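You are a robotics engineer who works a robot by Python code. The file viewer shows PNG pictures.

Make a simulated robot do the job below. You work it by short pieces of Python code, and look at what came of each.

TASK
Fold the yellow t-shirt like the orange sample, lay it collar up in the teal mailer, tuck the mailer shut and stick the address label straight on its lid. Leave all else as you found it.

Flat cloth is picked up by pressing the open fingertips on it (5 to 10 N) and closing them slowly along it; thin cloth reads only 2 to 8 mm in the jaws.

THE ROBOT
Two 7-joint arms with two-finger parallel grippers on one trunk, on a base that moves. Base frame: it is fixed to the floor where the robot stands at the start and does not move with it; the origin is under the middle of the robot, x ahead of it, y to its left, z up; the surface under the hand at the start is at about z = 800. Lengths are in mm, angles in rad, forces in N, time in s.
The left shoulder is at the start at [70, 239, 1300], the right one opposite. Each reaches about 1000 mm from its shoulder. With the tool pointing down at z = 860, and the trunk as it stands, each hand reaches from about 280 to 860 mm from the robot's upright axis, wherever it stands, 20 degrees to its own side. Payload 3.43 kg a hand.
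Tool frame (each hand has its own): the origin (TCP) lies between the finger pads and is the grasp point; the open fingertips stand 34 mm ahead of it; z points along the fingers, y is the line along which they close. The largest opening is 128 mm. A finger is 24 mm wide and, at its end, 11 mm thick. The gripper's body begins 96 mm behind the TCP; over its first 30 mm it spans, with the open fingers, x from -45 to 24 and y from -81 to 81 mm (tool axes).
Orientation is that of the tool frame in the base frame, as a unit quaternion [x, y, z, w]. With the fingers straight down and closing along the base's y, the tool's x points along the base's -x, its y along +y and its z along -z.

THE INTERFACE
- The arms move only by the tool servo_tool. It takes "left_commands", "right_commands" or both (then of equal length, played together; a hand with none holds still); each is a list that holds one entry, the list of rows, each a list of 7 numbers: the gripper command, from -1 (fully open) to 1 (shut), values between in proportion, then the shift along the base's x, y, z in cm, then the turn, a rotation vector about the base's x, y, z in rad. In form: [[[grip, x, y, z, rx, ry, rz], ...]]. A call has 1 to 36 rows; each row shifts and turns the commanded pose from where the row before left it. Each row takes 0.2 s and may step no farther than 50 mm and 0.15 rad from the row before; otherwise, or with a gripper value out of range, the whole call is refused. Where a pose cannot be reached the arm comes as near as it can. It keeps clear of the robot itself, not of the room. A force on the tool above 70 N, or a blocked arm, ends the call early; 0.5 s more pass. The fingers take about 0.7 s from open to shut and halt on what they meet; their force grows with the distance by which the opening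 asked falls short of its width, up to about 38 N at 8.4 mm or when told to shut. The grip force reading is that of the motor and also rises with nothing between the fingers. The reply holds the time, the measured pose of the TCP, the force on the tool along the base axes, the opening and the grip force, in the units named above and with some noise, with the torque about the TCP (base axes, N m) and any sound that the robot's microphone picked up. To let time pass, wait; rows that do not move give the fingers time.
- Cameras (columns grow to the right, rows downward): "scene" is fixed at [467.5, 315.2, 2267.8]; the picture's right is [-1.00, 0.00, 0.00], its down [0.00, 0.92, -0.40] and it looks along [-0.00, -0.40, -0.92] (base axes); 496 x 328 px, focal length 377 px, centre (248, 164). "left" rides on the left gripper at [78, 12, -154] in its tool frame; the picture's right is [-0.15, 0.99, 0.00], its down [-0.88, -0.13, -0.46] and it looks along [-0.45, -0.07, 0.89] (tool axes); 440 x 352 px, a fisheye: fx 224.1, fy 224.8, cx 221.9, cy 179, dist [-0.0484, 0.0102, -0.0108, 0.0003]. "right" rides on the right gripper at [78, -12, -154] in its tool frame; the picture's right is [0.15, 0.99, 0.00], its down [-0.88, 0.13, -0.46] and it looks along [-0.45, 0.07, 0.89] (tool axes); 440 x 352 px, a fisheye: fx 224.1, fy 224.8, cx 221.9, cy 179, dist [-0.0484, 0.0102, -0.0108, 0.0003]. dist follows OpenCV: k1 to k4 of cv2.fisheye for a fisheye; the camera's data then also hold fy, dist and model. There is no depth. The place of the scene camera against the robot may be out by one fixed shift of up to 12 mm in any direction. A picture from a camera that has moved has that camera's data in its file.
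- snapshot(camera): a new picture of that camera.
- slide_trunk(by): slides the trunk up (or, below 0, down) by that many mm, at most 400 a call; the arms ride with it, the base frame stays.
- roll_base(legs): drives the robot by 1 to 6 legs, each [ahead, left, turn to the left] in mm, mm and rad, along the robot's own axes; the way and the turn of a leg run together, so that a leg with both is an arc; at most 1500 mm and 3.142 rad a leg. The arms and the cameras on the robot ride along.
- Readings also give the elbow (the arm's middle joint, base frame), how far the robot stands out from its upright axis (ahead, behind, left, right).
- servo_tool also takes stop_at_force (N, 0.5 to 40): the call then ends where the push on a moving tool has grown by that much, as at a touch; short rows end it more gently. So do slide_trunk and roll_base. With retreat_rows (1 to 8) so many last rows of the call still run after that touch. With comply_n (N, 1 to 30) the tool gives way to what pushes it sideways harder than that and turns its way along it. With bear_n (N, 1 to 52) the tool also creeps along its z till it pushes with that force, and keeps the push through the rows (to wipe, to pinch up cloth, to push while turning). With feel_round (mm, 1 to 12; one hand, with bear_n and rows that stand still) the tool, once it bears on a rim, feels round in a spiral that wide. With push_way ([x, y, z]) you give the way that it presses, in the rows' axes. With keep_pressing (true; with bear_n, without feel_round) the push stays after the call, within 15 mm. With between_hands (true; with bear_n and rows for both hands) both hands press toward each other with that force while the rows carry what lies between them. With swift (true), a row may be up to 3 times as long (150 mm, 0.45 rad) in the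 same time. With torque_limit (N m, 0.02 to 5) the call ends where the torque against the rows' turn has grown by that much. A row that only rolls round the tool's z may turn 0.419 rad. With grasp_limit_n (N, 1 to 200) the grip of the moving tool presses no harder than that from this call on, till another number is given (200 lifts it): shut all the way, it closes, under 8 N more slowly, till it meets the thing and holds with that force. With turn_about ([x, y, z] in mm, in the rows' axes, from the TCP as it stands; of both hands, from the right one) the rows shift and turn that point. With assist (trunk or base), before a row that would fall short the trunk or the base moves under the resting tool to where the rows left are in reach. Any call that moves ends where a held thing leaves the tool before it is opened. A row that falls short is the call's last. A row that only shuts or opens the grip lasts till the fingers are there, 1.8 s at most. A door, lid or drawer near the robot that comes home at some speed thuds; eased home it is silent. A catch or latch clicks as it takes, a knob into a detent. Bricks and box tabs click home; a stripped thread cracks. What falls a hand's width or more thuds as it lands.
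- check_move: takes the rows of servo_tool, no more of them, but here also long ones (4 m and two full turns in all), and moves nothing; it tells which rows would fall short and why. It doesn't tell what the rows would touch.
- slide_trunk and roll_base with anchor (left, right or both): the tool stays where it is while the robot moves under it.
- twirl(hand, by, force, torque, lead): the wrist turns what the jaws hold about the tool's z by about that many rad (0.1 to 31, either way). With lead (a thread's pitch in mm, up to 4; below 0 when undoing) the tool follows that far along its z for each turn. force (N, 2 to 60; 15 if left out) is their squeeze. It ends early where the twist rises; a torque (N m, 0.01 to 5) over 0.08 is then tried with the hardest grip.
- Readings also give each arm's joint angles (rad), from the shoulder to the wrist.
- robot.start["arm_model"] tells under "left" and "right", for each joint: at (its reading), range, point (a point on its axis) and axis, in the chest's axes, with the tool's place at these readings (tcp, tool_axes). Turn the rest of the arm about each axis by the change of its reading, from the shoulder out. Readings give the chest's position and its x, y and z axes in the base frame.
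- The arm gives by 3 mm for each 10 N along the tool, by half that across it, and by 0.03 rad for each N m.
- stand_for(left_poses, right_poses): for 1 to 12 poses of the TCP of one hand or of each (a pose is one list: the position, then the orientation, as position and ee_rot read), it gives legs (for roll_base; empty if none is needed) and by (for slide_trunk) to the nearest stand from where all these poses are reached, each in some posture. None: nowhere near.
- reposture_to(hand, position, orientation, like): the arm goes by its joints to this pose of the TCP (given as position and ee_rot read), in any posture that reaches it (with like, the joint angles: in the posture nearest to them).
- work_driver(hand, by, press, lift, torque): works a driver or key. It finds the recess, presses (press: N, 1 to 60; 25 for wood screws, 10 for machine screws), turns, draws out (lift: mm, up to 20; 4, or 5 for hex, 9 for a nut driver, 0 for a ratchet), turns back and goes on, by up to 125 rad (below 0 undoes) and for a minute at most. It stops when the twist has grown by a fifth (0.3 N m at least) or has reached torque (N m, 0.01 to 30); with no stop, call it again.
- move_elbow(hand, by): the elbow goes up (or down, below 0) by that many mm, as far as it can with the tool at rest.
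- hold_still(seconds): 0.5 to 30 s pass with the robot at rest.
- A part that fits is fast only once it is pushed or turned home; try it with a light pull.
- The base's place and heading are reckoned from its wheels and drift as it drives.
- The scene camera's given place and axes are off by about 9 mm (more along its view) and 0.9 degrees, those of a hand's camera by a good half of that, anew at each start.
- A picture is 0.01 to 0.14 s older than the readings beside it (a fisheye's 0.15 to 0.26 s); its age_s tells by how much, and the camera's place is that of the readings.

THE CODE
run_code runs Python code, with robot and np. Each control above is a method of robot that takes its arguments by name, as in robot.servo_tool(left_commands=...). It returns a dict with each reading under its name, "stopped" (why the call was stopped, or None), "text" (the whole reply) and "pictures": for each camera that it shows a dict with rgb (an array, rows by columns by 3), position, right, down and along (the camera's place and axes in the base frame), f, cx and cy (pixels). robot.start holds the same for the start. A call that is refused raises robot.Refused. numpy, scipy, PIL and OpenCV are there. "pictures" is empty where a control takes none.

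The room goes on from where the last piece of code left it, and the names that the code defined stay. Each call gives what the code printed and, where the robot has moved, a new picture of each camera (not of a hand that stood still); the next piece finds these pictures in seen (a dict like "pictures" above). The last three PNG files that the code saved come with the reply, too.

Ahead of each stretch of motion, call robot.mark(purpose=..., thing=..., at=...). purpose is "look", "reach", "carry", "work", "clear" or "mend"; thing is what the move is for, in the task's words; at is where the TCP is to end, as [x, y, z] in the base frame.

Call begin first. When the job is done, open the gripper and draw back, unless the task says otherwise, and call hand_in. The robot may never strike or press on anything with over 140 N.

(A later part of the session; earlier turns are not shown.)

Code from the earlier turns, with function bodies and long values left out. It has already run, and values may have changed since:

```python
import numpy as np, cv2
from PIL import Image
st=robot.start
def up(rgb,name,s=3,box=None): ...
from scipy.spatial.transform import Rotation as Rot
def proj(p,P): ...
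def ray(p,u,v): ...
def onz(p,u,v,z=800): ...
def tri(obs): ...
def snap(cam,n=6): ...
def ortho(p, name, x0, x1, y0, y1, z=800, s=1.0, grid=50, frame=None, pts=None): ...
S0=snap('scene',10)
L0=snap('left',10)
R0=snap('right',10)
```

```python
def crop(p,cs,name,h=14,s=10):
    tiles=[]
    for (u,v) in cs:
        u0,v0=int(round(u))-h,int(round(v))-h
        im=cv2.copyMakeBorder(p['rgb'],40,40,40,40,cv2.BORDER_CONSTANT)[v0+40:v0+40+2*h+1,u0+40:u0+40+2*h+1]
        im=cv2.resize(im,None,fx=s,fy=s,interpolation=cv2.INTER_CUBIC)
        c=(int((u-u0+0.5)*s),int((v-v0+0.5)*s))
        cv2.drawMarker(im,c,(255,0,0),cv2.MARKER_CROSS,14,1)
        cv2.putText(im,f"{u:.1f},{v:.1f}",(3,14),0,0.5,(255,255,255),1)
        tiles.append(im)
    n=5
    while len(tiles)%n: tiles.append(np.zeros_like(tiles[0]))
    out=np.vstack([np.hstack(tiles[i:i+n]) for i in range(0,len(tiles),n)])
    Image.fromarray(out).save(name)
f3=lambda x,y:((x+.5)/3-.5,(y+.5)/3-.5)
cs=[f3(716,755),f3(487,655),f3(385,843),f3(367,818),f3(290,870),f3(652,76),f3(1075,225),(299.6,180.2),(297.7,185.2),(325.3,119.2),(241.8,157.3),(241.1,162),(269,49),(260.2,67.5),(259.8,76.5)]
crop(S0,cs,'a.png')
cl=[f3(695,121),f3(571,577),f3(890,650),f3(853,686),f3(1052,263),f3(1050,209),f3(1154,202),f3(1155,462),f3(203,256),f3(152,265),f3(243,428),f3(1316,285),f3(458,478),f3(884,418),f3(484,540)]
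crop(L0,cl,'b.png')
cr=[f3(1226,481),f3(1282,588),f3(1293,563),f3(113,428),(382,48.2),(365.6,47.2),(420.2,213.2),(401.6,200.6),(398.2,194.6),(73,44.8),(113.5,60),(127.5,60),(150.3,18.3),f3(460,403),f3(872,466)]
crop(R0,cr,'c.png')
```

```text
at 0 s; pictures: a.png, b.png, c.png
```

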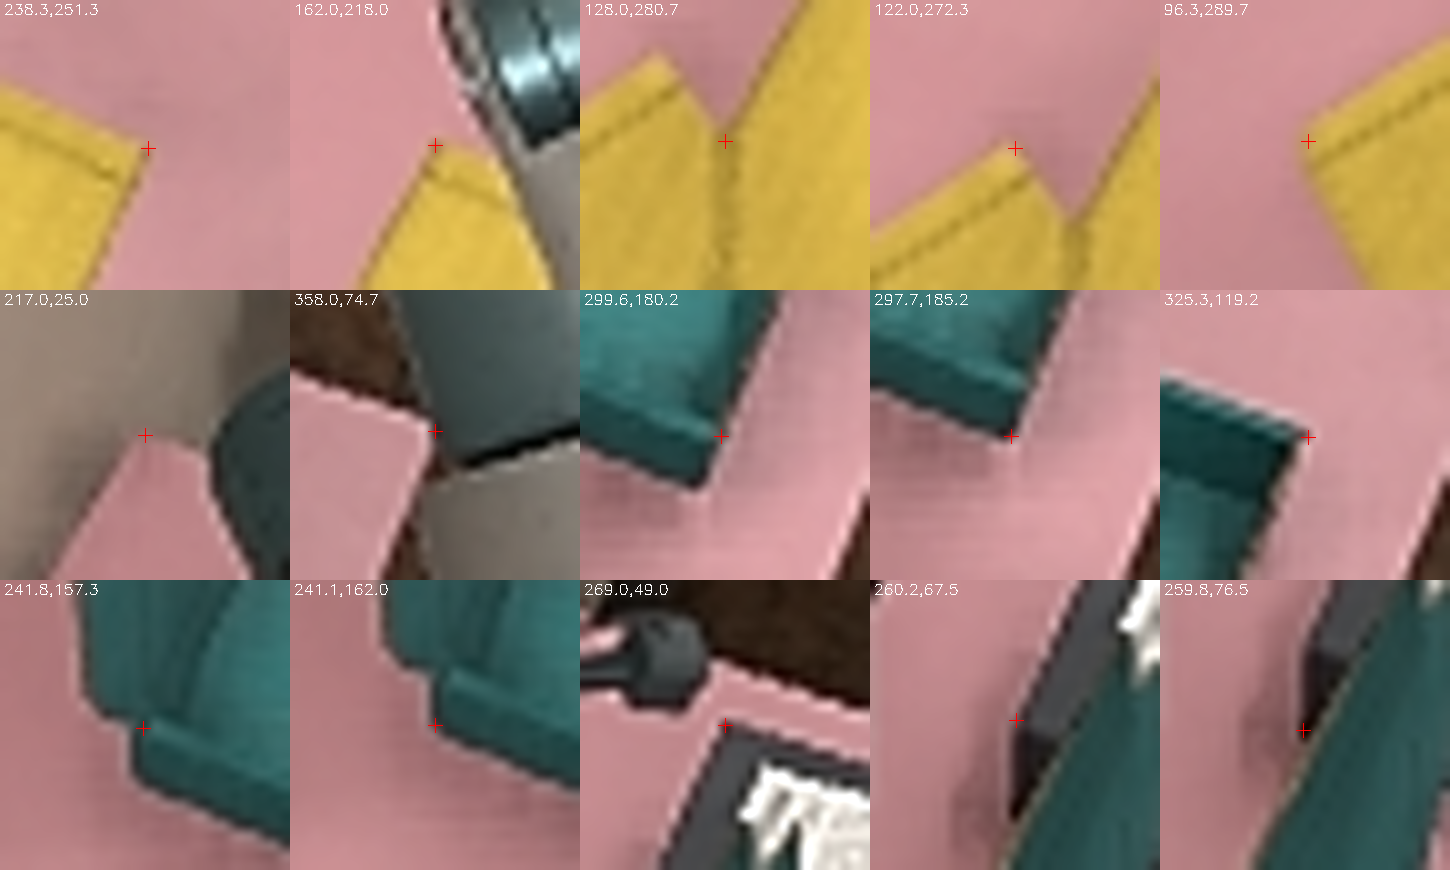

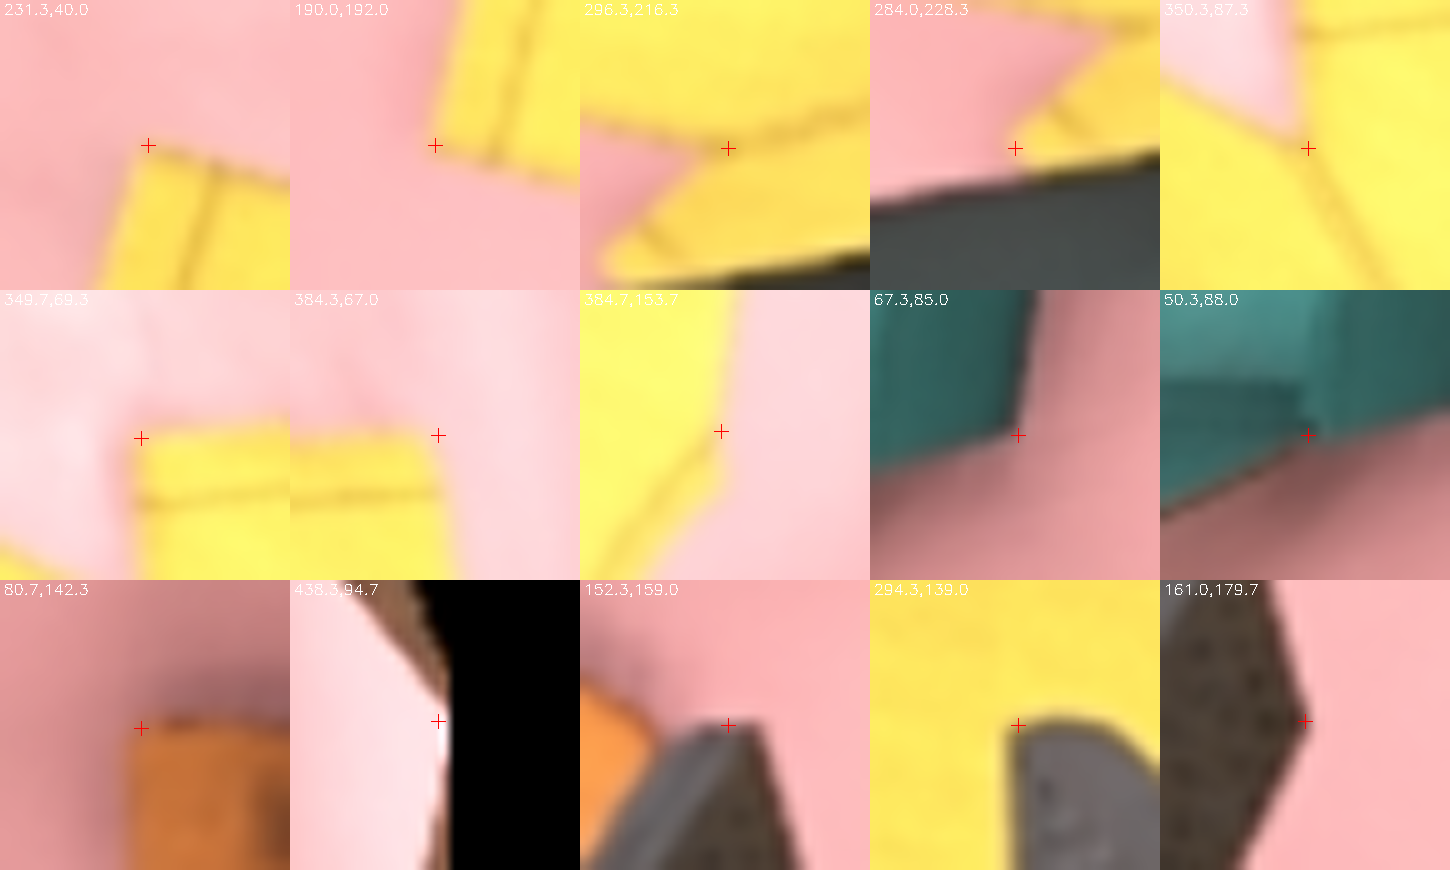

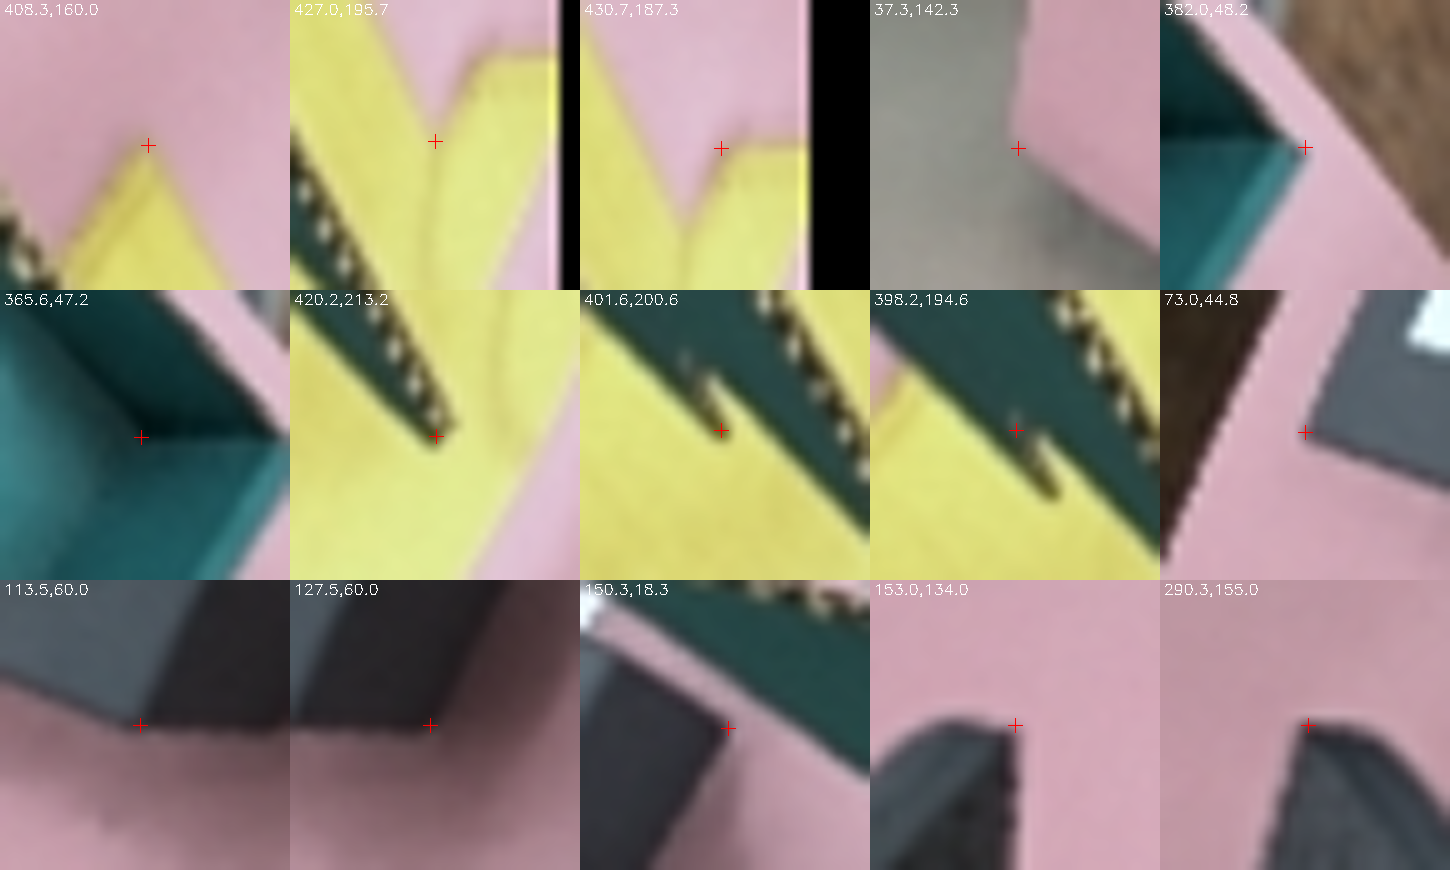

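```python
from scipy.optimize import least_squares
def adj(p,c):
    # c: shift (camera axes, mm), rotation vector (camera axes)
    q=dict(p); M=np.stack([p['right'],p['down'],p['along']],1)
    q['position']=p['position']+M@c[:3]; M2=M@Rot.from_rotvec(c[3:6]).as_matrix()
    q['right'],q['down'],q['along']=M2[:,0],M2[:,1],M2[:,2]; return q
views={'S0':('scene',S0),'L0':('left',L0),'R0':('right',R0)}
OBS={ # name:(on table?, {view:(u,v)})
'hemN':(1,{'S0':(238.3,251.2),'L0':(230.8,39.7),'R0':(408.1,159.3)}),
'hemF':(1,{'S0':(162.2,217.6),'L0':(189.7,192.3)}),
'pitF':(1,{'S0':(127.8,280.5),'L0':(295.6,216.2)}),
'slvF1':(1,{'S0':(121.8,271.8),'L0':(283,227.8)}),
'pitN':(1,{'L0':(350.2,87.8),'R0':(427,196)}),
'slvN1':(1,{'L0':(349.3,68),'R0':(431.2,187)}),
'tabFR':(1,{'S0':(217,24.5),'R0':(36.6,142.2)}),
'boxBLb':(1,{'S0':(241,161.8),'L0':(67.2,84.6)}),
'boxBLt':(0,{'S0':(240.8,157.0),'L0':(52.5,89.0)}),
'boxFLt':(0,{'S0':(299.8,179.8),'R0':(382.1,48.5)}),
'dispFRt':(0,{'S0':(269,48.6),'R0':(72.9,45.2)}),
'dispFLt':(0,{'S0':(259.8,68.5),'R0':(113.3,60.3)}),
'dispFLb':(1,{'S0':(259.9,77.5),'R0':(127.5,60.3)}),
'dispNLb':(1,{'S0':(281.6,84.2),'R0':(150.5,18.3)}),
'sampBR':(0,{'S0':(207,162.5),'L0':(80,142)}),
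}
def toolpt(r,h,q): return np.array(r[h+'_position'])+Rot.from_quat(r[h+'_ee_rot']).apply(q)
FIX=[('L0',toolpt(st,'left',[12,-64,34]),(155.5,158.6)),('L0',toolpt(st,'left',[-12,-64,34]),(161.2,179.7)),('L0',toolpt(st,'left',[12,64,34]),(293.4,139.3)),('L0',toolpt(st,'left',[-12,64,34]),(294,160.5)),
('R0',toolpt(st,'right',[12,-64,34]),(153,134.2)),('R0',toolpt(st,'right',[12,64,34]),(290,154.8)),('R0',toolpt(st,'right',[-12,-64,34]),(153,155.5)),('R0',toolpt(st,'right',[-12,64,34]),(283.8,175))]
for v,P,uv in FIX: print(v,proj(views[v][1],P).round(1),uv)
def bundle(zt_prior=(800,8)):
    names=list(OBS); cams=['scene','left','right']
    X0=[]
    for n in names:
        t,o=OBS[n]
        if t: k=list(o)[-1]; X0.append(onz(views[k][1],*o[k]))
        else: X0.append(tri([(views[k][1],*o[k]) for k in o])[0])
    x0=np.concatenate([np.zeros(18),[800],np.ravel(X0)])
    def f(x):
        C={c:x[6*i:6*i+6] for i,c in enumerate(cams)}; zt=x[18]; X=x[19:].reshape(-1,3)
        V={k:adj(p,C[c]) for k,(c,p) in views.items()}
        r=[C['scene'][:3]/9,C['scene'][3:]/0.011,C['left'][:3]/3,C['left'][3:]/0.006,C['right'][:3]/3,C['right'][3:]/0.006,[(zt-zt_prior[0])/zt_prior[1]]]
        for n,P in zip(names,X):
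            t,o=OBS[n]
            if t: r.append([(P[2]-zt-(1.5 if n[:3] in('hem','pit','slv') else 0))/0.7])
            for k in o: r.append((proj(V[k],P)-o[k])/0.5)
        for v,P,uv in FIX: r.append((proj(V[v],P)-uv)/0.8)
        return np.concatenate(r)
    s=least_squares(f,x0,loss='soft_l1',x_scale='jac'); x=s.x
    C={c:x[6*i:6*i+6] for i,c in enumerate(cams)}
    return C,x[18],dict(zip(names,x[19:].reshape(-1,3))),s
CAL,ZT,PT,s=bundle()
np.set_printoptions(suppress=True,precision=3,linewidth=150)
print(CAL,ZT,s.cost)
for n in PT: print(n,PT[n].round(1),[ (k,(proj(adj(views[k][1],CAL[views[k][0]]),PT[n])-OBS[n][1][k]).round(1)) for k in OBS[n][1]])
```

```text
L0 [152.4 160.6] (155.5, 158.6)
L0 [158.9 183.2] (161.2, 179.7)
L0 [290.8 141.6] (293.4, 139.3)
L0 [291.4 165.8] (294, 160.5)
R0 [153.6 141.1] (153, 134.2)
R0 [290.9 160.3] (290, 154.8)
R0 [152.9 165.2] (153, 155.5)
R0 [284.4 182.8] (283.8, 175)
{'scene': array([-4.637,  5.721,  9.71 , -0.015, -0.007,  0.003]), 'left': array([-1.768,  2.087, -0.798, -0.004, -0.004,  0.001]), 'right': array([ 0.301,  6.245, -0.326, -0.002,  0.002, -0.006])} 798.1800415029829 16.918969057639913
hemN [519.3  70.3 799.8] [('S0', array([0.1, 0.2])), ('L0', array([-0., -0.])), ('R0', array([-0.3,  0. ]))]
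hemF [821.3 -63.7 799.6] [('S0', array([ 0.3, -0.2])), ('L0', array([0.1, 0.1]))]
pitF [928.5 176.1 799.6] [('S0', array([0.4, 0. ])), ('L0', array([0. , 0.3]))]
slvF1 [957.6 143.8 799.7] [('S0', array([-0.3, -0.2])), ('L0', array([ 0.1, -0.3]))]
pitN [626.1 310.8 799.6] [('L0', array([-0. , -0.1])), ('R0', array([0. , 0.2]))]
slvN1 [583.1 312.  799.7] [('L0', array([-0. ,  0.2])), ('R0', array([ 0.2, -0.4]))]
tabFR [  637.1 -1042.6   798.2] [('S0', array([-0.6,  0.2])), ('R0', array([-0.1, -0.3]))]
boxBLb [ 511.2 -299.6  798.1] [('S0', array([-0. ,  0.6])), ('L0', array([-0.3,  0. ]))]
boxBLt [ 512.4 -302.1  850.4] [('S0', array([-0.4, -0.2])), ('L0', array([ 0. , -0.2]))]
boxFLt [ 278.7 -196.7  861.6] [('S0', array([-0.3,  0.1])), ('R0', array([ 0.1, -0.2]))]
dispFRt [ 383.4 -838.2  865.4] [('S0', array([ 0.1, -0.2])), ('R0', array([0.1, 0. ]))]
dispFLt [ 425.6 -731.3  859.5] [('S0', array([ 0.4, -0. ])), ('R0', array([0. , 0.1]))]
dispFLb [ 424.5 -726.9  798.2] [('S0', array([ 0.2, -0.1])), ('R0', array([0. , 0.1]))]
dispNLb [ 326.1 -688.7  798.2] [('S0', array([0. , 0.1])), ('R0', array([-0.,  0.]))]
sampBR [ 653.2 -296.8  805.3] [('S0', array([ 0., -0.])), ('L0', array([0., 0.]))]
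at 0 s; pictures: none, as the robot has not moved
```

```python
A=np.radians(-23.7)
def T(P):
    P=np.asarray(P,float); c,s=np.cos(A),np.sin(A)
    return np.stack([c*P[...,0]+s*P[...,1],-s*P[...,0]+c*P[...,1],P[...,2]],-1)
def B(Q):
    Q=np.asarray(Q,float); c,s=np.cos(A),np.sin(A)
    return np.stack([c*Q[...,0]-s*Q[...,1],s*Q[...,0]+c*Q[...,1],Q[...,2]],-1)
for n in PT: print(n,T(PT[n]).round(1))
s0,l0,r0=adj(S0,CAL['scene']),adj(L0,CAL['left']),adj(R0,CAL['right'])
for n,o in {'flapL':[(s0,241.4,117.6),(r0,421,212.8)],'flapL2':[(s0,241.2,122),(r0,421,212.8)],'wingL':[(s0,234.8,140),(r0,401.8,201)],'notchL':[(s0,241,127),(r0,398.2,194.6)],'notchR':[(s0,272.3,64.6),(r0,166,7.5)],'wingR':[(s0,276,59.2),(r0,131.5,-0.5)]}.items():
    X,res=tri(o); print(n,T(X).round(1),res)
print('right tcp',T(st['right_position']))
ortho(s0,'a.png',200,1000,-1000,500,z=799,s=1,frame=((0,0),A))
ortho(l0,'b.png',250,950,-50,900,z=799.5,s=1.5,frame=((0,0),A))
ortho(s0,'c.png',650,1000,-200,200,z=808,s=3,frame=((0,0),A),grid=20)
```

```text
hemN [447.2 273.1 799.8]
hemF [777.7 271.8 799.6]
pitF [779.4 534.5 799.6]
slvF1 [819.  516.6 799.7]
pitN [448.4 536.3 799.6]
slvN1 [408.6 520.1 799.7]
tabFR [1002.4 -698.6  798.2]
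boxBLb [588.5 -68.8 798.1]
boxBLt [590.7 -70.7 850.4]
boxFLt [334.2 -68.1 861.6]
dispFRt [ 688.  -613.4  865.4]
dispFLt [ 683.7 -498.5  859.5]
dispFLb [ 680.9 -495.   798.2]
dispNLb [ 575.5 -499.5  798.2]
sampBR [717.4  -9.2 805.3]
flapL [ 586.2  -86.1 1150. ] [array([-0.3, -0.1]), array([ 0.4, -0.9])]
flapL2 [ 583.2  -73.7 1143.2] [array([-0.7, -0.2]), array([ 1. , -2.1])]
wingL [ 588.   -30.6 1081.9] [array([-0.2, -0. ]), array([ 0.2, -0.4])]
notchL [ 586.9  -76.2 1101.2] [array([-0.9, -0.2]), array([ 1.1, -2.4])]
notchR [ 585.2 -366.7 1095.6] [array([-0.2,  0.1]), array([-0.3, -0.8])]
wingR [ 586.3 -410.8 1075.1] [array([-0.1,  0.1]), array([-0.4, -0.4])]
right tcp [ 673.842 -261.506 1105.6  ]
at 0 s; pictures: a.png, b.png, c.png
```

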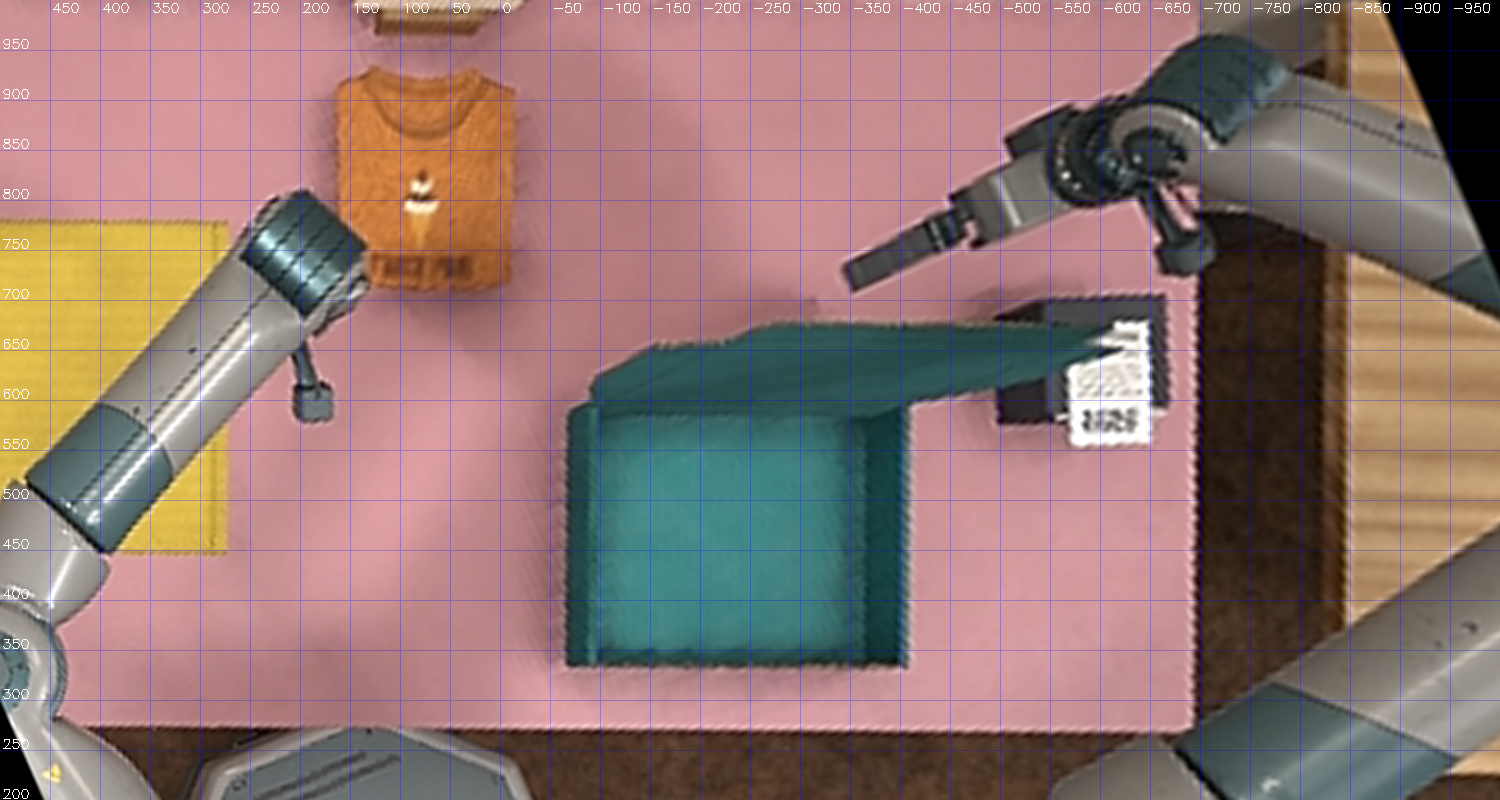

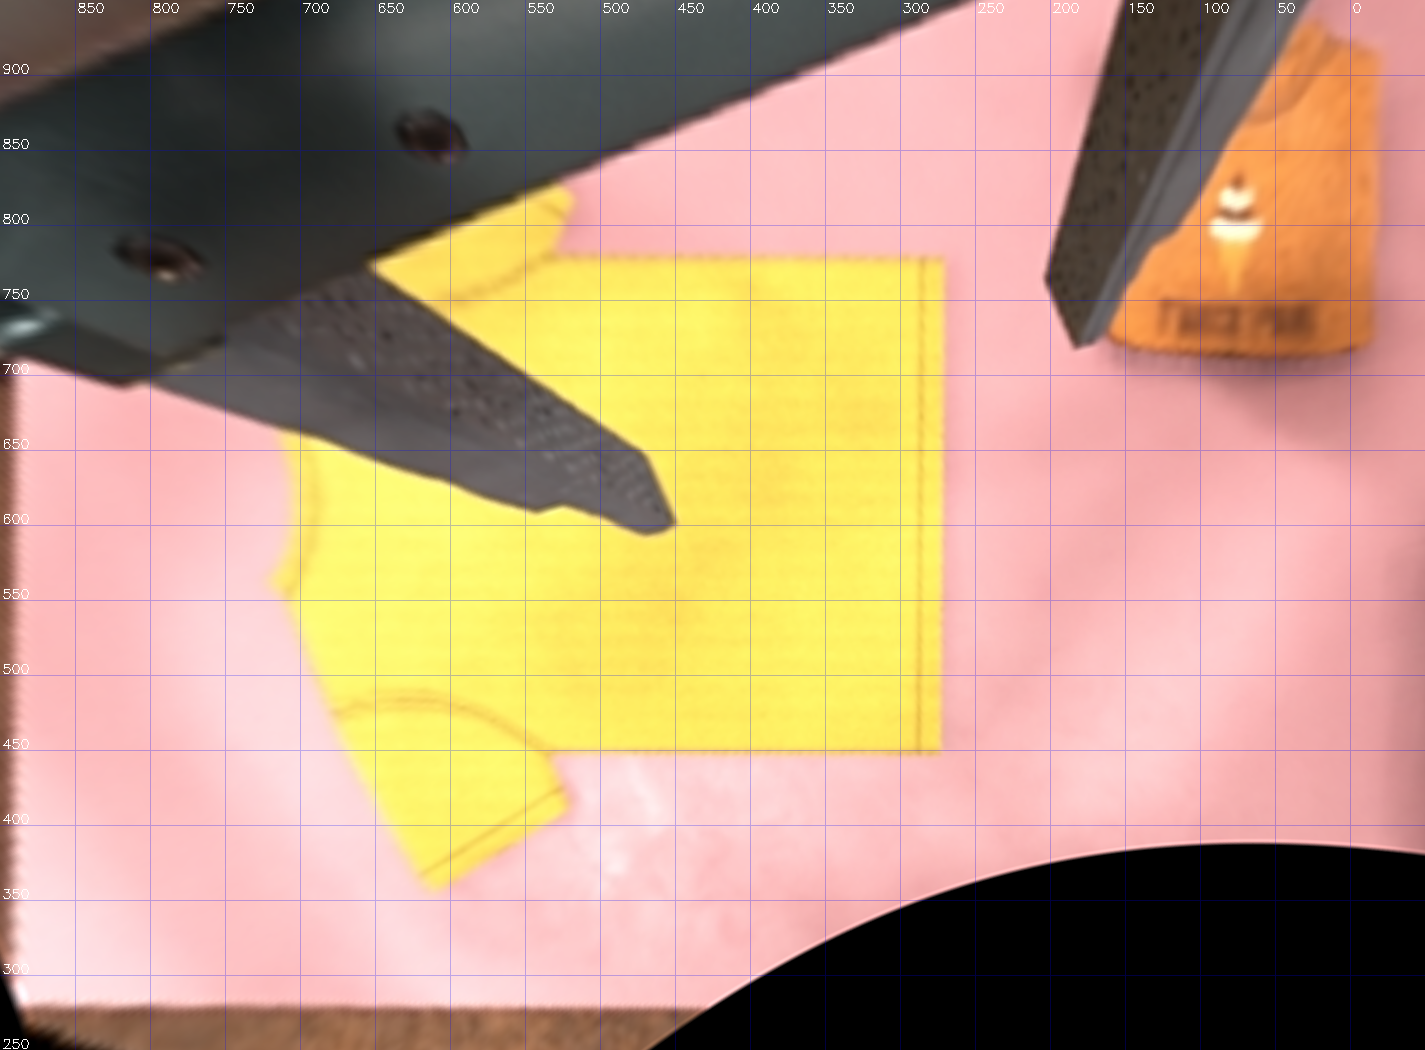

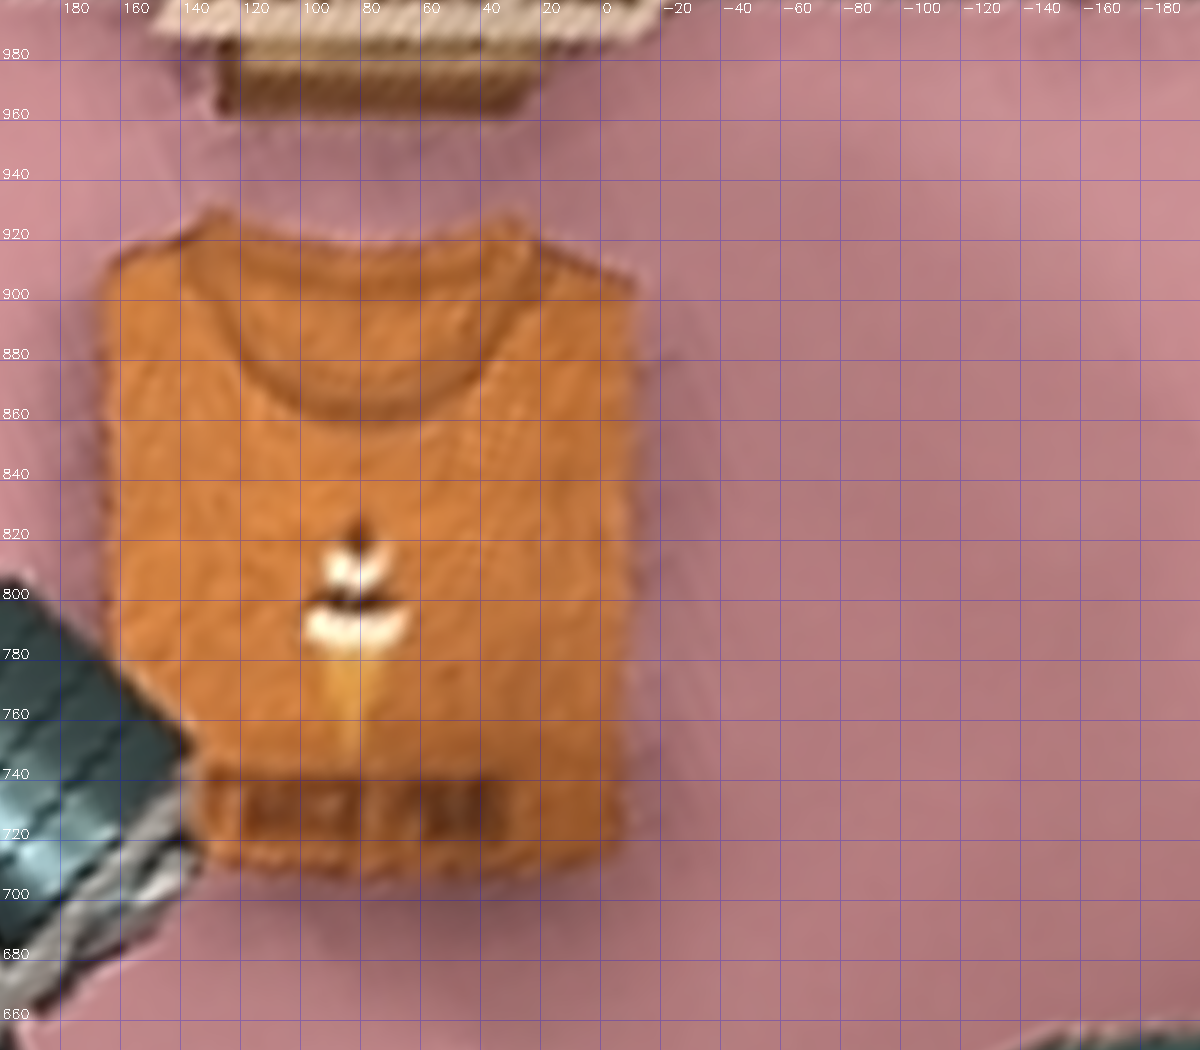

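```python
from scipy.spatial.transform import Slerp
RA=Rot.from_euler('z',A); RD=Rot.from_quat([0,1,0,0])
def ori(yaw=0,tilt=0,pre=None):
    # table frame: yaw about z (deg), tilt>0 = fingers lean away from the camera side; pre = extra rotation vector (deg) in table axes
    R=Rot.from_euler('z',yaw,degrees=True)*Rot.from_euler('y',-tilt,degrees=True)*RD
    if pre is not None: R=Rot.from_rotvec(np.radians(pre))*R
    return R
def tip2tcp(p,R,q=(0,0,34)): return np.asarray(p,float)-R.apply(q)
AM=st['arm_model']
def fk(h,q):
    m=AM[h]; R=np.eye(3); t=np.zeros(3); pts=[]
    for a,p,d in zip(m['axis'],m['point'],np.array(q)-m['at']):
        a=np.array(a);p=np.array(p); pts.append(R@p+t)
        Ri=Rot.from_rotvec(a/np.linalg.norm(a)*d).as_matrix(); t=t+R@(p-Ri@p); R=R@Ri
    return R@m['tcp']+t, R@np.array(m['tool_axes']).T, np.array(pts)
def ik(h,p,R,q0,w=0.02):
    lo,hi=np.array(AM[h]['range']).T; Rm=R.as_matrix()
    def f(q):
        P,M,_=fk(h,q); return np.concatenate([(P-p)/5,Rot.from_matrix(M@Rm.T).as_rotvec()*50,w*(q-q0)])
    s=least_squares(f,np.clip(q0,lo+.06,hi-.06),bounds=(lo+.05,hi-.05),max_nfev=60)
    return s.x,np.linalg.norm(s.fun[:6])*5
def test(stand,seq,q0=None):
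    u0,v0,zc=stand
    for h in seq:
        q=np.array(st[h+'_joint angles']) if q0 is None else q0[h]
        for tip,R in seq[h]:
            p=tip2tcp(tip,R)-[u0+5,v0,zc]
            q,e=ik(h,p,R,q,0.3); print(h,tip,round(e,1),q.round(2),'elbow',(fk(h,q)[2][3]+[u0,v0,zc]).round(0))
seq={'left':[([378,585,800],ori(31)),([525,585,915],ori(31,pre=[0,20,0])),([665,585,815],ori(31,pre=[0,50,0])),([848,585,800],ori(-31)),([700,585,915],ori(-31,pre=[0,-20,0])),([560,585,815],ori(-31,pre=[0,-45,0]))],
'right':[([450,320,800],ori()),([525,320,860],ori(pre=[0,20,0])),([590,320,815],ori(pre=[0,50,0])),([775,320,800],ori()),([700,320,860],ori(pre=[0,-20,0])),([635,320,815],ori(pre=[0,-45,0]))]}
for sd in [(40,450,1200),(70,450,1200)]:
    print(sd); test(sd,seq)
def pose(tip,R): return list(B(tip2tcp(tip,R)))+list((RA*R).as_quat())
r=robot.stand_for(left_poses=[pose(*x) for x in seq['left']],right_poses=[pose(*x) for x in seq['right']]); print(r['text'] if r else r)
```

```text
(40, 450, 1200)
left [378, 585, 800] 8.3 [ 1.11  0.62 -1.55  2.46 -1.98  1.7  -0.79] elbow [ 434.  914. 1037.]
left [525, 585, 915] 0.0 [ 1.3   0.55 -1.28  1.84 -1.41  1.87 -1.27] elbow [ 475.  888. 1107.]
left [665, 585, 815] 25.1 [ 1.41 -0.05 -2.52  0.3  -0.48  1.96 -2.35] elbow [ 523.  649. 1110.]
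left [848, 585, 800] 30.9 [ 1.46  0.21 -1.78  0.86 -1.57  1.28 -2.95] elbow [ 527.  751. 1149.]
left [700, 585, 915] 0.0 [ 1.61  0.58 -1.71  1.88 -1.92  1.36 -2.33] elbow [ 481.  898. 1211.]
left [560, 585, 815] 0.2 [ 1.61  0.36 -2.4   2.42 -2.81  1.58 -1.3 ] elbow [ 514.  823. 1194.]
right [450, 320, 800] 82.4 [-1.1   2.52  0.62  2.4   1.31 -0.69  1.69] elbow [ 436.  -23. 1341.]
right [525, 320, 860] 83.7 [-1.1   2.52  0.77  2.06  2.06 -0.91  1.05] elbow [ 436.  -20. 1345.]
right [590, 320, 815] 198.5 [-1.1   2.52  0.63  1.82  2.47 -1.02  0.67] elbow [ 436.  -22. 1341.]
right [775, 320, 800] 174.7 [-1.1   2.52  0.67  1.81  1.8  -0.59  0.96] elbow [ 436.  -22. 1342.]
right [700, 320, 860] 87.7 [-1.1   2.52  0.75  2.03  1.25 -0.69  1.5 ] elbow [ 436.  -20. 1344.]
right [635, 320, 815] 114.1 [-1.1   2.52  0.53  2.33  0.37 -0.82  2.22] elbow [ 435.  -25. 1339.]
(70, 450, 1200)
left [378, 585, 800] 27.2 [ 1.08  0.59 -1.56  2.46 -1.96  1.73 -0.75] elbow [ 466.  901. 1025.]
left [525, 585, 915] 0.0 [ 1.28  0.57 -1.27  1.95 -1.4   1.86 -1.19] elbow [ 499.  897. 1102.]
left [665, 585, 815] 4.6 [ 1.42 -0.04 -2.52  0.38 -0.47  1.96 -2.32] elbow [ 554.  655. 1113.]
left [848, 585, 800] 13.9 [ 1.45  0.25 -1.75  0.94 -1.57  1.32 -2.95] elbow [ 554.  766. 1147.]
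left [700, 585, 915] 0.0 [ 1.58  0.6  -1.67  1.98 -1.95  1.42 -2.26] elbow [ 506.  908. 1200.]
left [560, 585, 815] 8.3 [ 1.58  0.32 -2.42  2.46 -2.81  1.67 -1.24] elbow [ 549.  805. 1180.]
right [450, 320, 800] 82.7 [-1.1   2.52  0.61  2.46  1.25 -0.7   1.78] elbow [ 466.  -23. 1341.]
right [525, 320, 860] 75.6 [-1.1   2.52  0.77  2.12  2.03 -0.9   1.11] elbow [ 466.  -20. 1345.]
right [590, 320, 815] 186.2 [-1.1   2.52  0.63  1.87  2.47 -1.01  0.69] elbow [ 466.  -23. 1341.]
right [775, 320, 800] 160.2 [-1.1   2.52  0.67  1.85  1.77 -0.6   1.01] elbow [ 466.  -22. 1342.]
right [700, 320, 860] 78.5 [-1.1   2.52  0.75  2.1   1.21 -0.72  1.57] elbow [ 466.  -20. 1344.]
right [635, 320, 815] 113.1 [-1.1   2.52  0.52  2.4   0.35 -0.87  2.25] elbow [ 465.  -25. 1339.]
legs: [[375.0, 150.0, 0.0], [0.0, 0.0, -0.262]]
by: 100.0
at 0 s; pictures: scene
```

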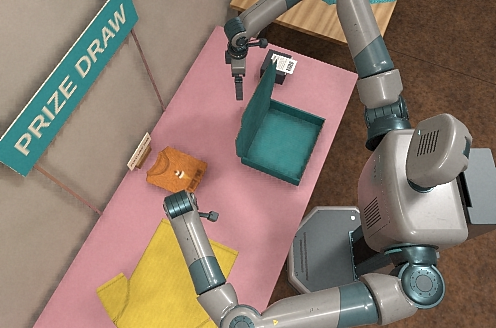

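```python
from scipy.interpolate import PchipInterpolator
last=st
def G(o): return float(np.clip(1-o/64,-1,1))
def cur(h): return np.array(last[h+'_position']),Rot.from_quat(last[h+'_ee_rot'])
def mkrows(P,Rs,g):
    return [[float(g[i])]+[float(x) for x in (P[i]-P[i-1])/10]+[float(x) for x in (Rs[i]*Rs[i-1].inv()).as_rotvec()] for i in range(1,len(P))]
def chk(h,poses,g=-1):
    p,R=cur(h); P=[p]+[np.array(a,float) for a,b in poses]; Rs=[R]+[b for a,b in poses]
    r=robot.check_move(**{h+'_commands':[mkrows(P,Rs,[g]*len(P))]}); print(h,r['text'])
chk('right',[([512,-470,1220],RD),([420,-250,1220],RD),([400,-130,1050],RD),([395,-125,834],RD),([470,-125,890],ori(pre=[0,15,0])),([545,-125,845],ori(pre=[0,35,0])),([545,-125,900],RD),([710,-125,834],RD),([570,-125,845],ori(pre=[0,-35,0]))])
chk('left',[([400,160,1050],ori(80)),([332,163,834],ori(90)),([470,163,930],ori(90,pre=[0,15,0])),([590,163,845],ori(90,pre=[0,30,0])),([590,163,900],ori(90)),([775,163,834],ori(90)),([520,163,845],ori(90,pre=[0,-30,0]))])
seq={'left':[([392,603,800],ori(90)),([525,603,900],ori(90,pre=[0,15,0])),([630,603,815],ori(90,pre=[0,30,0])),([833,603,800],ori(90)),([700,603,900],ori(90,pre=[0,-15,0])),([595,603,815],ori(90,pre=[0,-30,0]))],
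'right':[([450,310,800],ori()),([525,320,860],ori(pre=[0,15,0])),([590,320,815],ori(pre=[0,35,0])),([775,310,800],ori()),([700,320,860],ori(pre=[0,-20,0])),([635,320,815],ori(pre=[0,-35,0]))]}
q0={'left':np.array(st['left_joint angles']),'right':np.array([1.4,0.5,1.5,1.8,1.6,-1.5,1.6])}
for s6 in (1,-1):
  for s5 in (1,-1):
    q,e=ik('right',np.array([400,-130,-250]),RD,np.array([1.4,0.5,1.5,1.8,1.6*s5,1.5*s6,1.6]),0.3);print(q,e,fk('right',q)[2][3])
for sd in [(60,440,1300)]:
    print(sd); test(sd,seq,q0)
```

```text
right right hand would fall short: row 3, 4, 5, 6, 7, 8, 9 (row 3: joint 1, 2 at its end (1 is at the shoulder); short by 18.0 mm and 0.0 rad; another posture of the arm reaches the last pose; with assist the robot looks for a place from which the rows are in reach)
left every row is in reach
[ 2.231 -0.351  2.516  2.463  1.564  1.058  1.354] 141.4369708602428 [ 402.849 -107.588  232.066]
[-0.017 -0.155  0.129  2.463 -2.812  1.957  2.952] 219.5047629046762 [  91.648 -175.961 -423.331]
[ 1.151  0.571 -1.132  2.388  1.47  -1.957  1.72 ] 0.03272583147908684 [ 414.638 -444.386 -137.8  ]
[ 1.861  0.083  2.516  2.463 -1.14  -1.37   2.952] 317.2343890663372 [ 479.385 -291.935   99.204]
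(60, 440, 1300)
left [392, 603, 800] 0.0 [ 0.66  0.71 -1.35  2.37 -2.33  1.75 -0.06] elbow [ 344.  936. 1032.]
left [525, 603, 900] 0.0 [ 0.94  0.59 -1.11  1.94 -1.77  1.91 -0.33] elbow [ 435.  896. 1094.]
left [630, 603, 815] 0.0 [ 1.01  0.33 -1.18  1.1  -1.78  1.89 -0.84] elbow [ 484.  793. 1092.]
left [833, 603, 800] 0.0 [ 1.16  0.18 -1.25  0.67 -2.01  1.4  -1.1 ] elbow [ 521.  726. 1139.]
left [700, 603, 900] 0.0 [ 1.02  0.58 -1.18  1.82 -2.23  1.62 -0.48] elbow [ 452.  890. 1117.]
left [595, 603, 815] 0.0 [ 0.72  0.69 -1.32  2.17 -2.79  1.54 -0.22] elbow [ 363.  928. 1041.]
right [450, 310, 800] 0.0 [ 0.47  0.51 -0.98  2.21  0.74 -1.96  1.23] elbow [317.  15. 966.]
right [525, 320, 860] 0.0 [ 0.82  0.47 -1.04  1.87  1.22 -1.96  1.21] elbow [ 425.   35. 1044.]
right [590, 320, 815] 0.0 [ 0.96  0.28 -1.15  1.15  1.39 -1.96  0.83] elbow [ 477.  111. 1072.]
right [775, 310, 800] 0.0 [ 1.06  0.28 -1.2   1.06  1.04 -1.51  0.71] elbow [ 497.  113. 1107.]
right [700, 320, 860] 0.0 [ 0.92  0.5  -1.18  1.82  0.71 -1.59  1.13] elbow [ 444.   24. 1075.]
right [635, 320, 815] 0.0 [ 0.71  0.57 -1.3   2.07  0.24 -1.53  1.33] elbow [ 377.   -3. 1021.]
at 0 s; pictures: scene
```

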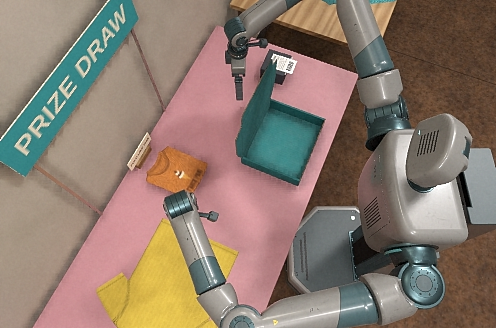

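```python
ch=np.array([5,-2,1299])
for startp in ([500,-480,1240],[470,-330,1240]):
    q=np.array(st['right_joint angles']); 
    for t in np.linspace(0,1,6): q,e=ik('right',(1-t)*np.array(st['right_position'])+t*np.array(startp)-ch,RD,q,0.3)
    q1,e1=ik('right',np.array([400,-130,1080])-ch,RD,np.array([1.4,0.7,-1.4,2.2,1.5,-1.7,1.7]),0.3)
    print(q,e,q1,e1)
    for t in np.linspace(0,1,9):
        P,M,pts=fk('right',q*(1-t)+q1*t); print((P+ch+[60,440,0]).round(0),M[:,2].round(2),(pts[3]+ch+[60,440,0]).round(0))
```

```text
[-0.311  2.247  0.223  1.829  2.174 -1.289  0.354] 0.0007731253096697681 [ 1.451  0.62  -1.379  2.401  1.599 -1.723  1.774] 0.0026408607634179353
[ 560.  -40. 1240.] [ 0. -0. -1.] [ 243. -129. 1552.]
[ 501.  -84. 1201.] [-0.01  0.1  -1.  ] [ 179. -180. 1493.]
[ 464.  -79. 1144.] [-0.04  0.22 -0.97] [ 147. -214. 1412.]
[ 451.  -33. 1090.] [-0.08  0.33 -0.94] [ 153. -228. 1326.]
[ 456.   40. 1054.] [-0.13  0.4  -0.91] [ 194. -221. 1251.]
[ 464.  124. 1041.] [-0.19  0.39 -0.9 ] [ 264. -196. 1202.]
[ 468.  203. 1047.] [-0.2   0.31 -0.93] [ 347. -152. 1187.]
[ 465.  268. 1062.] [-0.15  0.17 -0.97] [ 430.  -93. 1209.]
[ 460.  310. 1080.] [-0.  0. -1.] [ 495.  -22. 1264.]
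[-0.353  2.435  0.382  2.093  2.265 -1.12   0.684] 0.001041460845981797 [ 1.451  0.62  -1.379  2.401  1.599 -1.723  1.774] 0.0026408607634179353
[ 530.  110. 1240.] [ 0.  0. -1.] [ 272.  -68. 1604.]
[ 490.   28. 1231.] [ 0.03  0.07 -1.  ] [ 194. -140. 1554.]
[ 453.   -6. 1190.] [ 0.03  0.19 -0.98] [ 145. -193. 1472.]
[ 435.    7. 1137.] [-0.    0.31 -0.95] [ 137. -222. 1377.]
[ 436.   58. 1093.] [-0.06  0.4  -0.92] [ 172. -227. 1287.]
[ 445.  129. 1067.] [-0.13  0.42 -0.9 ] [ 242. -207. 1222.]
[ 453.  203. 1061.] [-0.17  0.35 -0.92] [ 332. -164. 1195.]
[ 457.  266. 1067.] [-0.14  0.2  -0.97] [ 423. -101. 1210.]
[ 460.  310. 1080.] [-0.  0. -1.] [ 495.  -22. 1264.]
at 0 s; pictures: none, as the robot has not moved
```

```python
from scipy.spatial.transform import RotationSpline
GR={'left':-1.0,'right':-1.0}
def curT(h):
    p,R=cur(h); return T(p),RA.inv()*R
def tipT(h,q=(0,0,34)):
    p,R=curT(h); return p+R.apply(q)
def ease(n,a=0.3):
    t=np.linspace(0,1,401); v=np.minimum(1,np.minimum(t,1-t)/a+0.12); s=np.concatenate([[0],np.cumsum((v[1:]+v[:-1])/2)]); s/=s[-1]
    return np.interp(np.linspace(0,1,n+1),t,s)
def curve(h,wps):
    # wps: (TCP in table frame, R in table frame or None, opening or None)
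    p,R=curT(h); P=[p];Rs=[R];g=[GR[h]]
    for w in wps:
        P.append(np.array(w[0],float)); Rs.append(w[1] if len(w)>1 and w[1] is not None else Rs[-1]); g.append(G(w[2]) if len(w)>2 and w[2] is not None else g[-1])
    P=np.array(P); d=[max(np.linalg.norm(P[i+1]-P[i]),330*(Rs[i+1]*Rs[i].inv()).magnitude(),1.0) for i in range(len(P)-1)]
    return P,Rs,np.array(g),np.array(d)
def plan(step=40,n=None,sync=False,a=0.3,**hands):
    cv={h:curve(h,w) for h,w in hands.items()}
    if sync:
        d=np.max([c[3] for c in cv.values()],0); cv={h:(c[0],c[1],c[2],d) for h,c in cv.items()}
    L=max(c[3].sum() for c in cv.values())
    N=n or max(2,int(np.ceil(L/step/(1-0.78*a))))
    while True:
        s=ease(N,a); out={}; ok=True
        for h,(P,Rs,g,d) in cv.items():
            k=np.concatenate([[0],np.cumsum(d)])/d.sum(); k[-1]=1; ss=np.clip(s,0,1)
            Pp=PchipInterpolator(k,P)(ss); Rr=Slerp(k,Rot.concatenate(Rs))(ss); gg=np.interp(ss,k,g)
            rows=mkrows(B(Pp),[RA*Rr[i] for i in range(N+1)],gg); out[h+'_commands']=[rows]
            a_=np.array(rows)
            if np.linalg.norm(a_[:,1:4],axis=1).max()>4.9 or np.linalg.norm(a_[:,4:],axis=1).max()>0.148: ok=False
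        if ok: return out
        N+=1
def show(r=None):
    r=r or last
    print('t',r['time'],'stopped:',r['stopped'])
    for h in('left','right'):
        if h+'_position' in r:
            p,R=curT(h); print(' ',h,'tcp',p.round(1),'tip',tipT(h).round(1),'z',R.apply([0,0,1]).round(2),'open',r[h+'_opening'],'gf',r[h+'_finger_force'],'F',T(r[h+'_force']).round(1),'q',np.round(r[h+'_joint angles'],2))
    ex=[l for l in r['text'].split('\n') if not any(l.startswith(k) for k in('time','left_','right_','trunk','stands','chest','robot x'))]
    if ex: print('  ',ex)
def upd(r):
    global last
    last={**last,**r}; return r
def run(cmd,quiet=False,**kw):
    n=len(list(cmd.values())[0][0])
    for i in range(0,n,36):
        c={k:[v[0][i:i+36]] for k,v in cmd.items()}
        r=upd(robot.servo_tool(**c,**kw))
        for k,v in c.items(): GR[k.split('_')[0]]=v[0][-1][0]
        if r['stopped']: break
    if not quiet: show()
    return r
def check(cmd):
    print(len(list(cmd.values())[0][0]),'rows:',robot.check_move(**{k:[v[0][:36]] for k,v in cmd.items()})['text'])
def mark(purpose,thing,at): robot.mark(purpose=purpose,thing=thing,at=[float(x) for x in B(at)])
RB=RA.inv()
cmd=plan(right=[(T([520,-490,1190]),None),(T([510,-430,1235]),None),(T([470,-330,1240]),RB*RD,None)],left=[(T([320,200,1080]),RB*ori(90),44)])
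check(cmd)
mark('reach','yellow t-shirt',T([320,200,1080]))
run(cmd)
```

```text
17 rows: left hand would fall short: row 14, 15, 16, 17 (row 14: joint 4 at its end (1 is at the shoulder); short by 25.0 mm and 0.105 rad; the last pose is in reach with the trunk moved by -200.0 mm; with assist the robot looks for a place from which the rows are in reach)
t 4.2 stopped: None
  left tcp [ 272.2  311.1 1079.5] tip [ 272.1  311.  1045.5] z [-0. -0. -1.] open 52.1 gf 0.1 F [0.3 0.  0.1] q [ 1.55  0.76 -1.47  2.52 -1.52  1.63 -0.06]
  right tcp [ 583.3 -131.  1241. ] tip [ 583.2 -131.  1207. ] z [-0.  0. -1.] open 128.1 gf 0.1 F [-0.3 -0.7 -0.3] q [-0.38  2.33  0.46  2.05  2.19 -1.24  0.7 ]
   ['left hand out of reach, approached as far as the arm can: row 14 (row 14: joint 4 at its end (1 is at the shoulder); short by 25.0 mm and 0.105 rad)', "left joints allow a turn about the tool's z of: [2.793, -2.967]", "right joints allow a turn about the tool's z of: [2.443, -3.84]"]
at 4 s; pictures: scene, right, left
```

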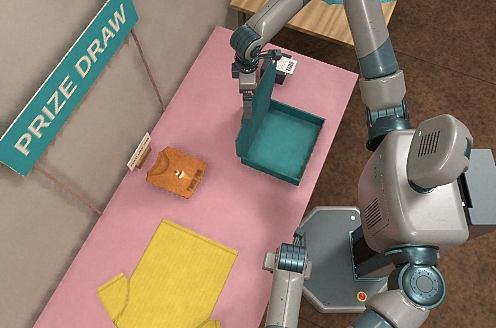

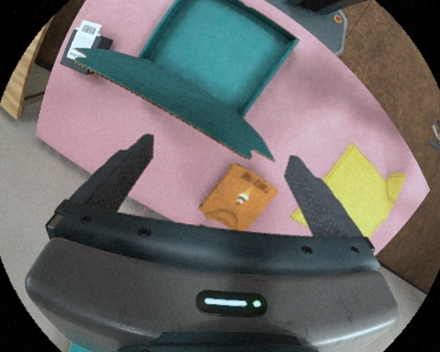

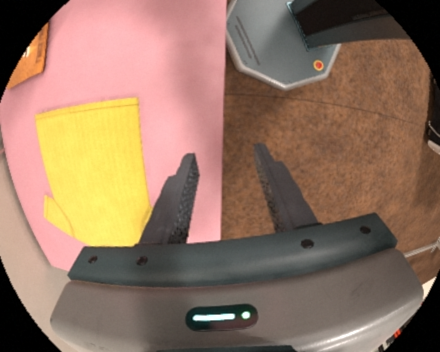

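```python
S1=snap('scene',8); L1=snap('left',8); R1=snap('right',8)
print(T(L1['position']),last['robot x, y, heading'],last['stands out'],last['chest position'])
up(L1['rgb'],'a.png',3); up(R1['rgb'],'b.png',3); up(S1['rgb'],'c.png',5,(230,130,496,328))
```

```text
[ 274.235  232.103 1231.8  ] [-1.6, 1.5, 0.005] [540.0, 300.0, 580.0, 630.0] [4.1, -0.5, 1299.2]
at 4 s; pictures: a.png, b.png, c.png
```

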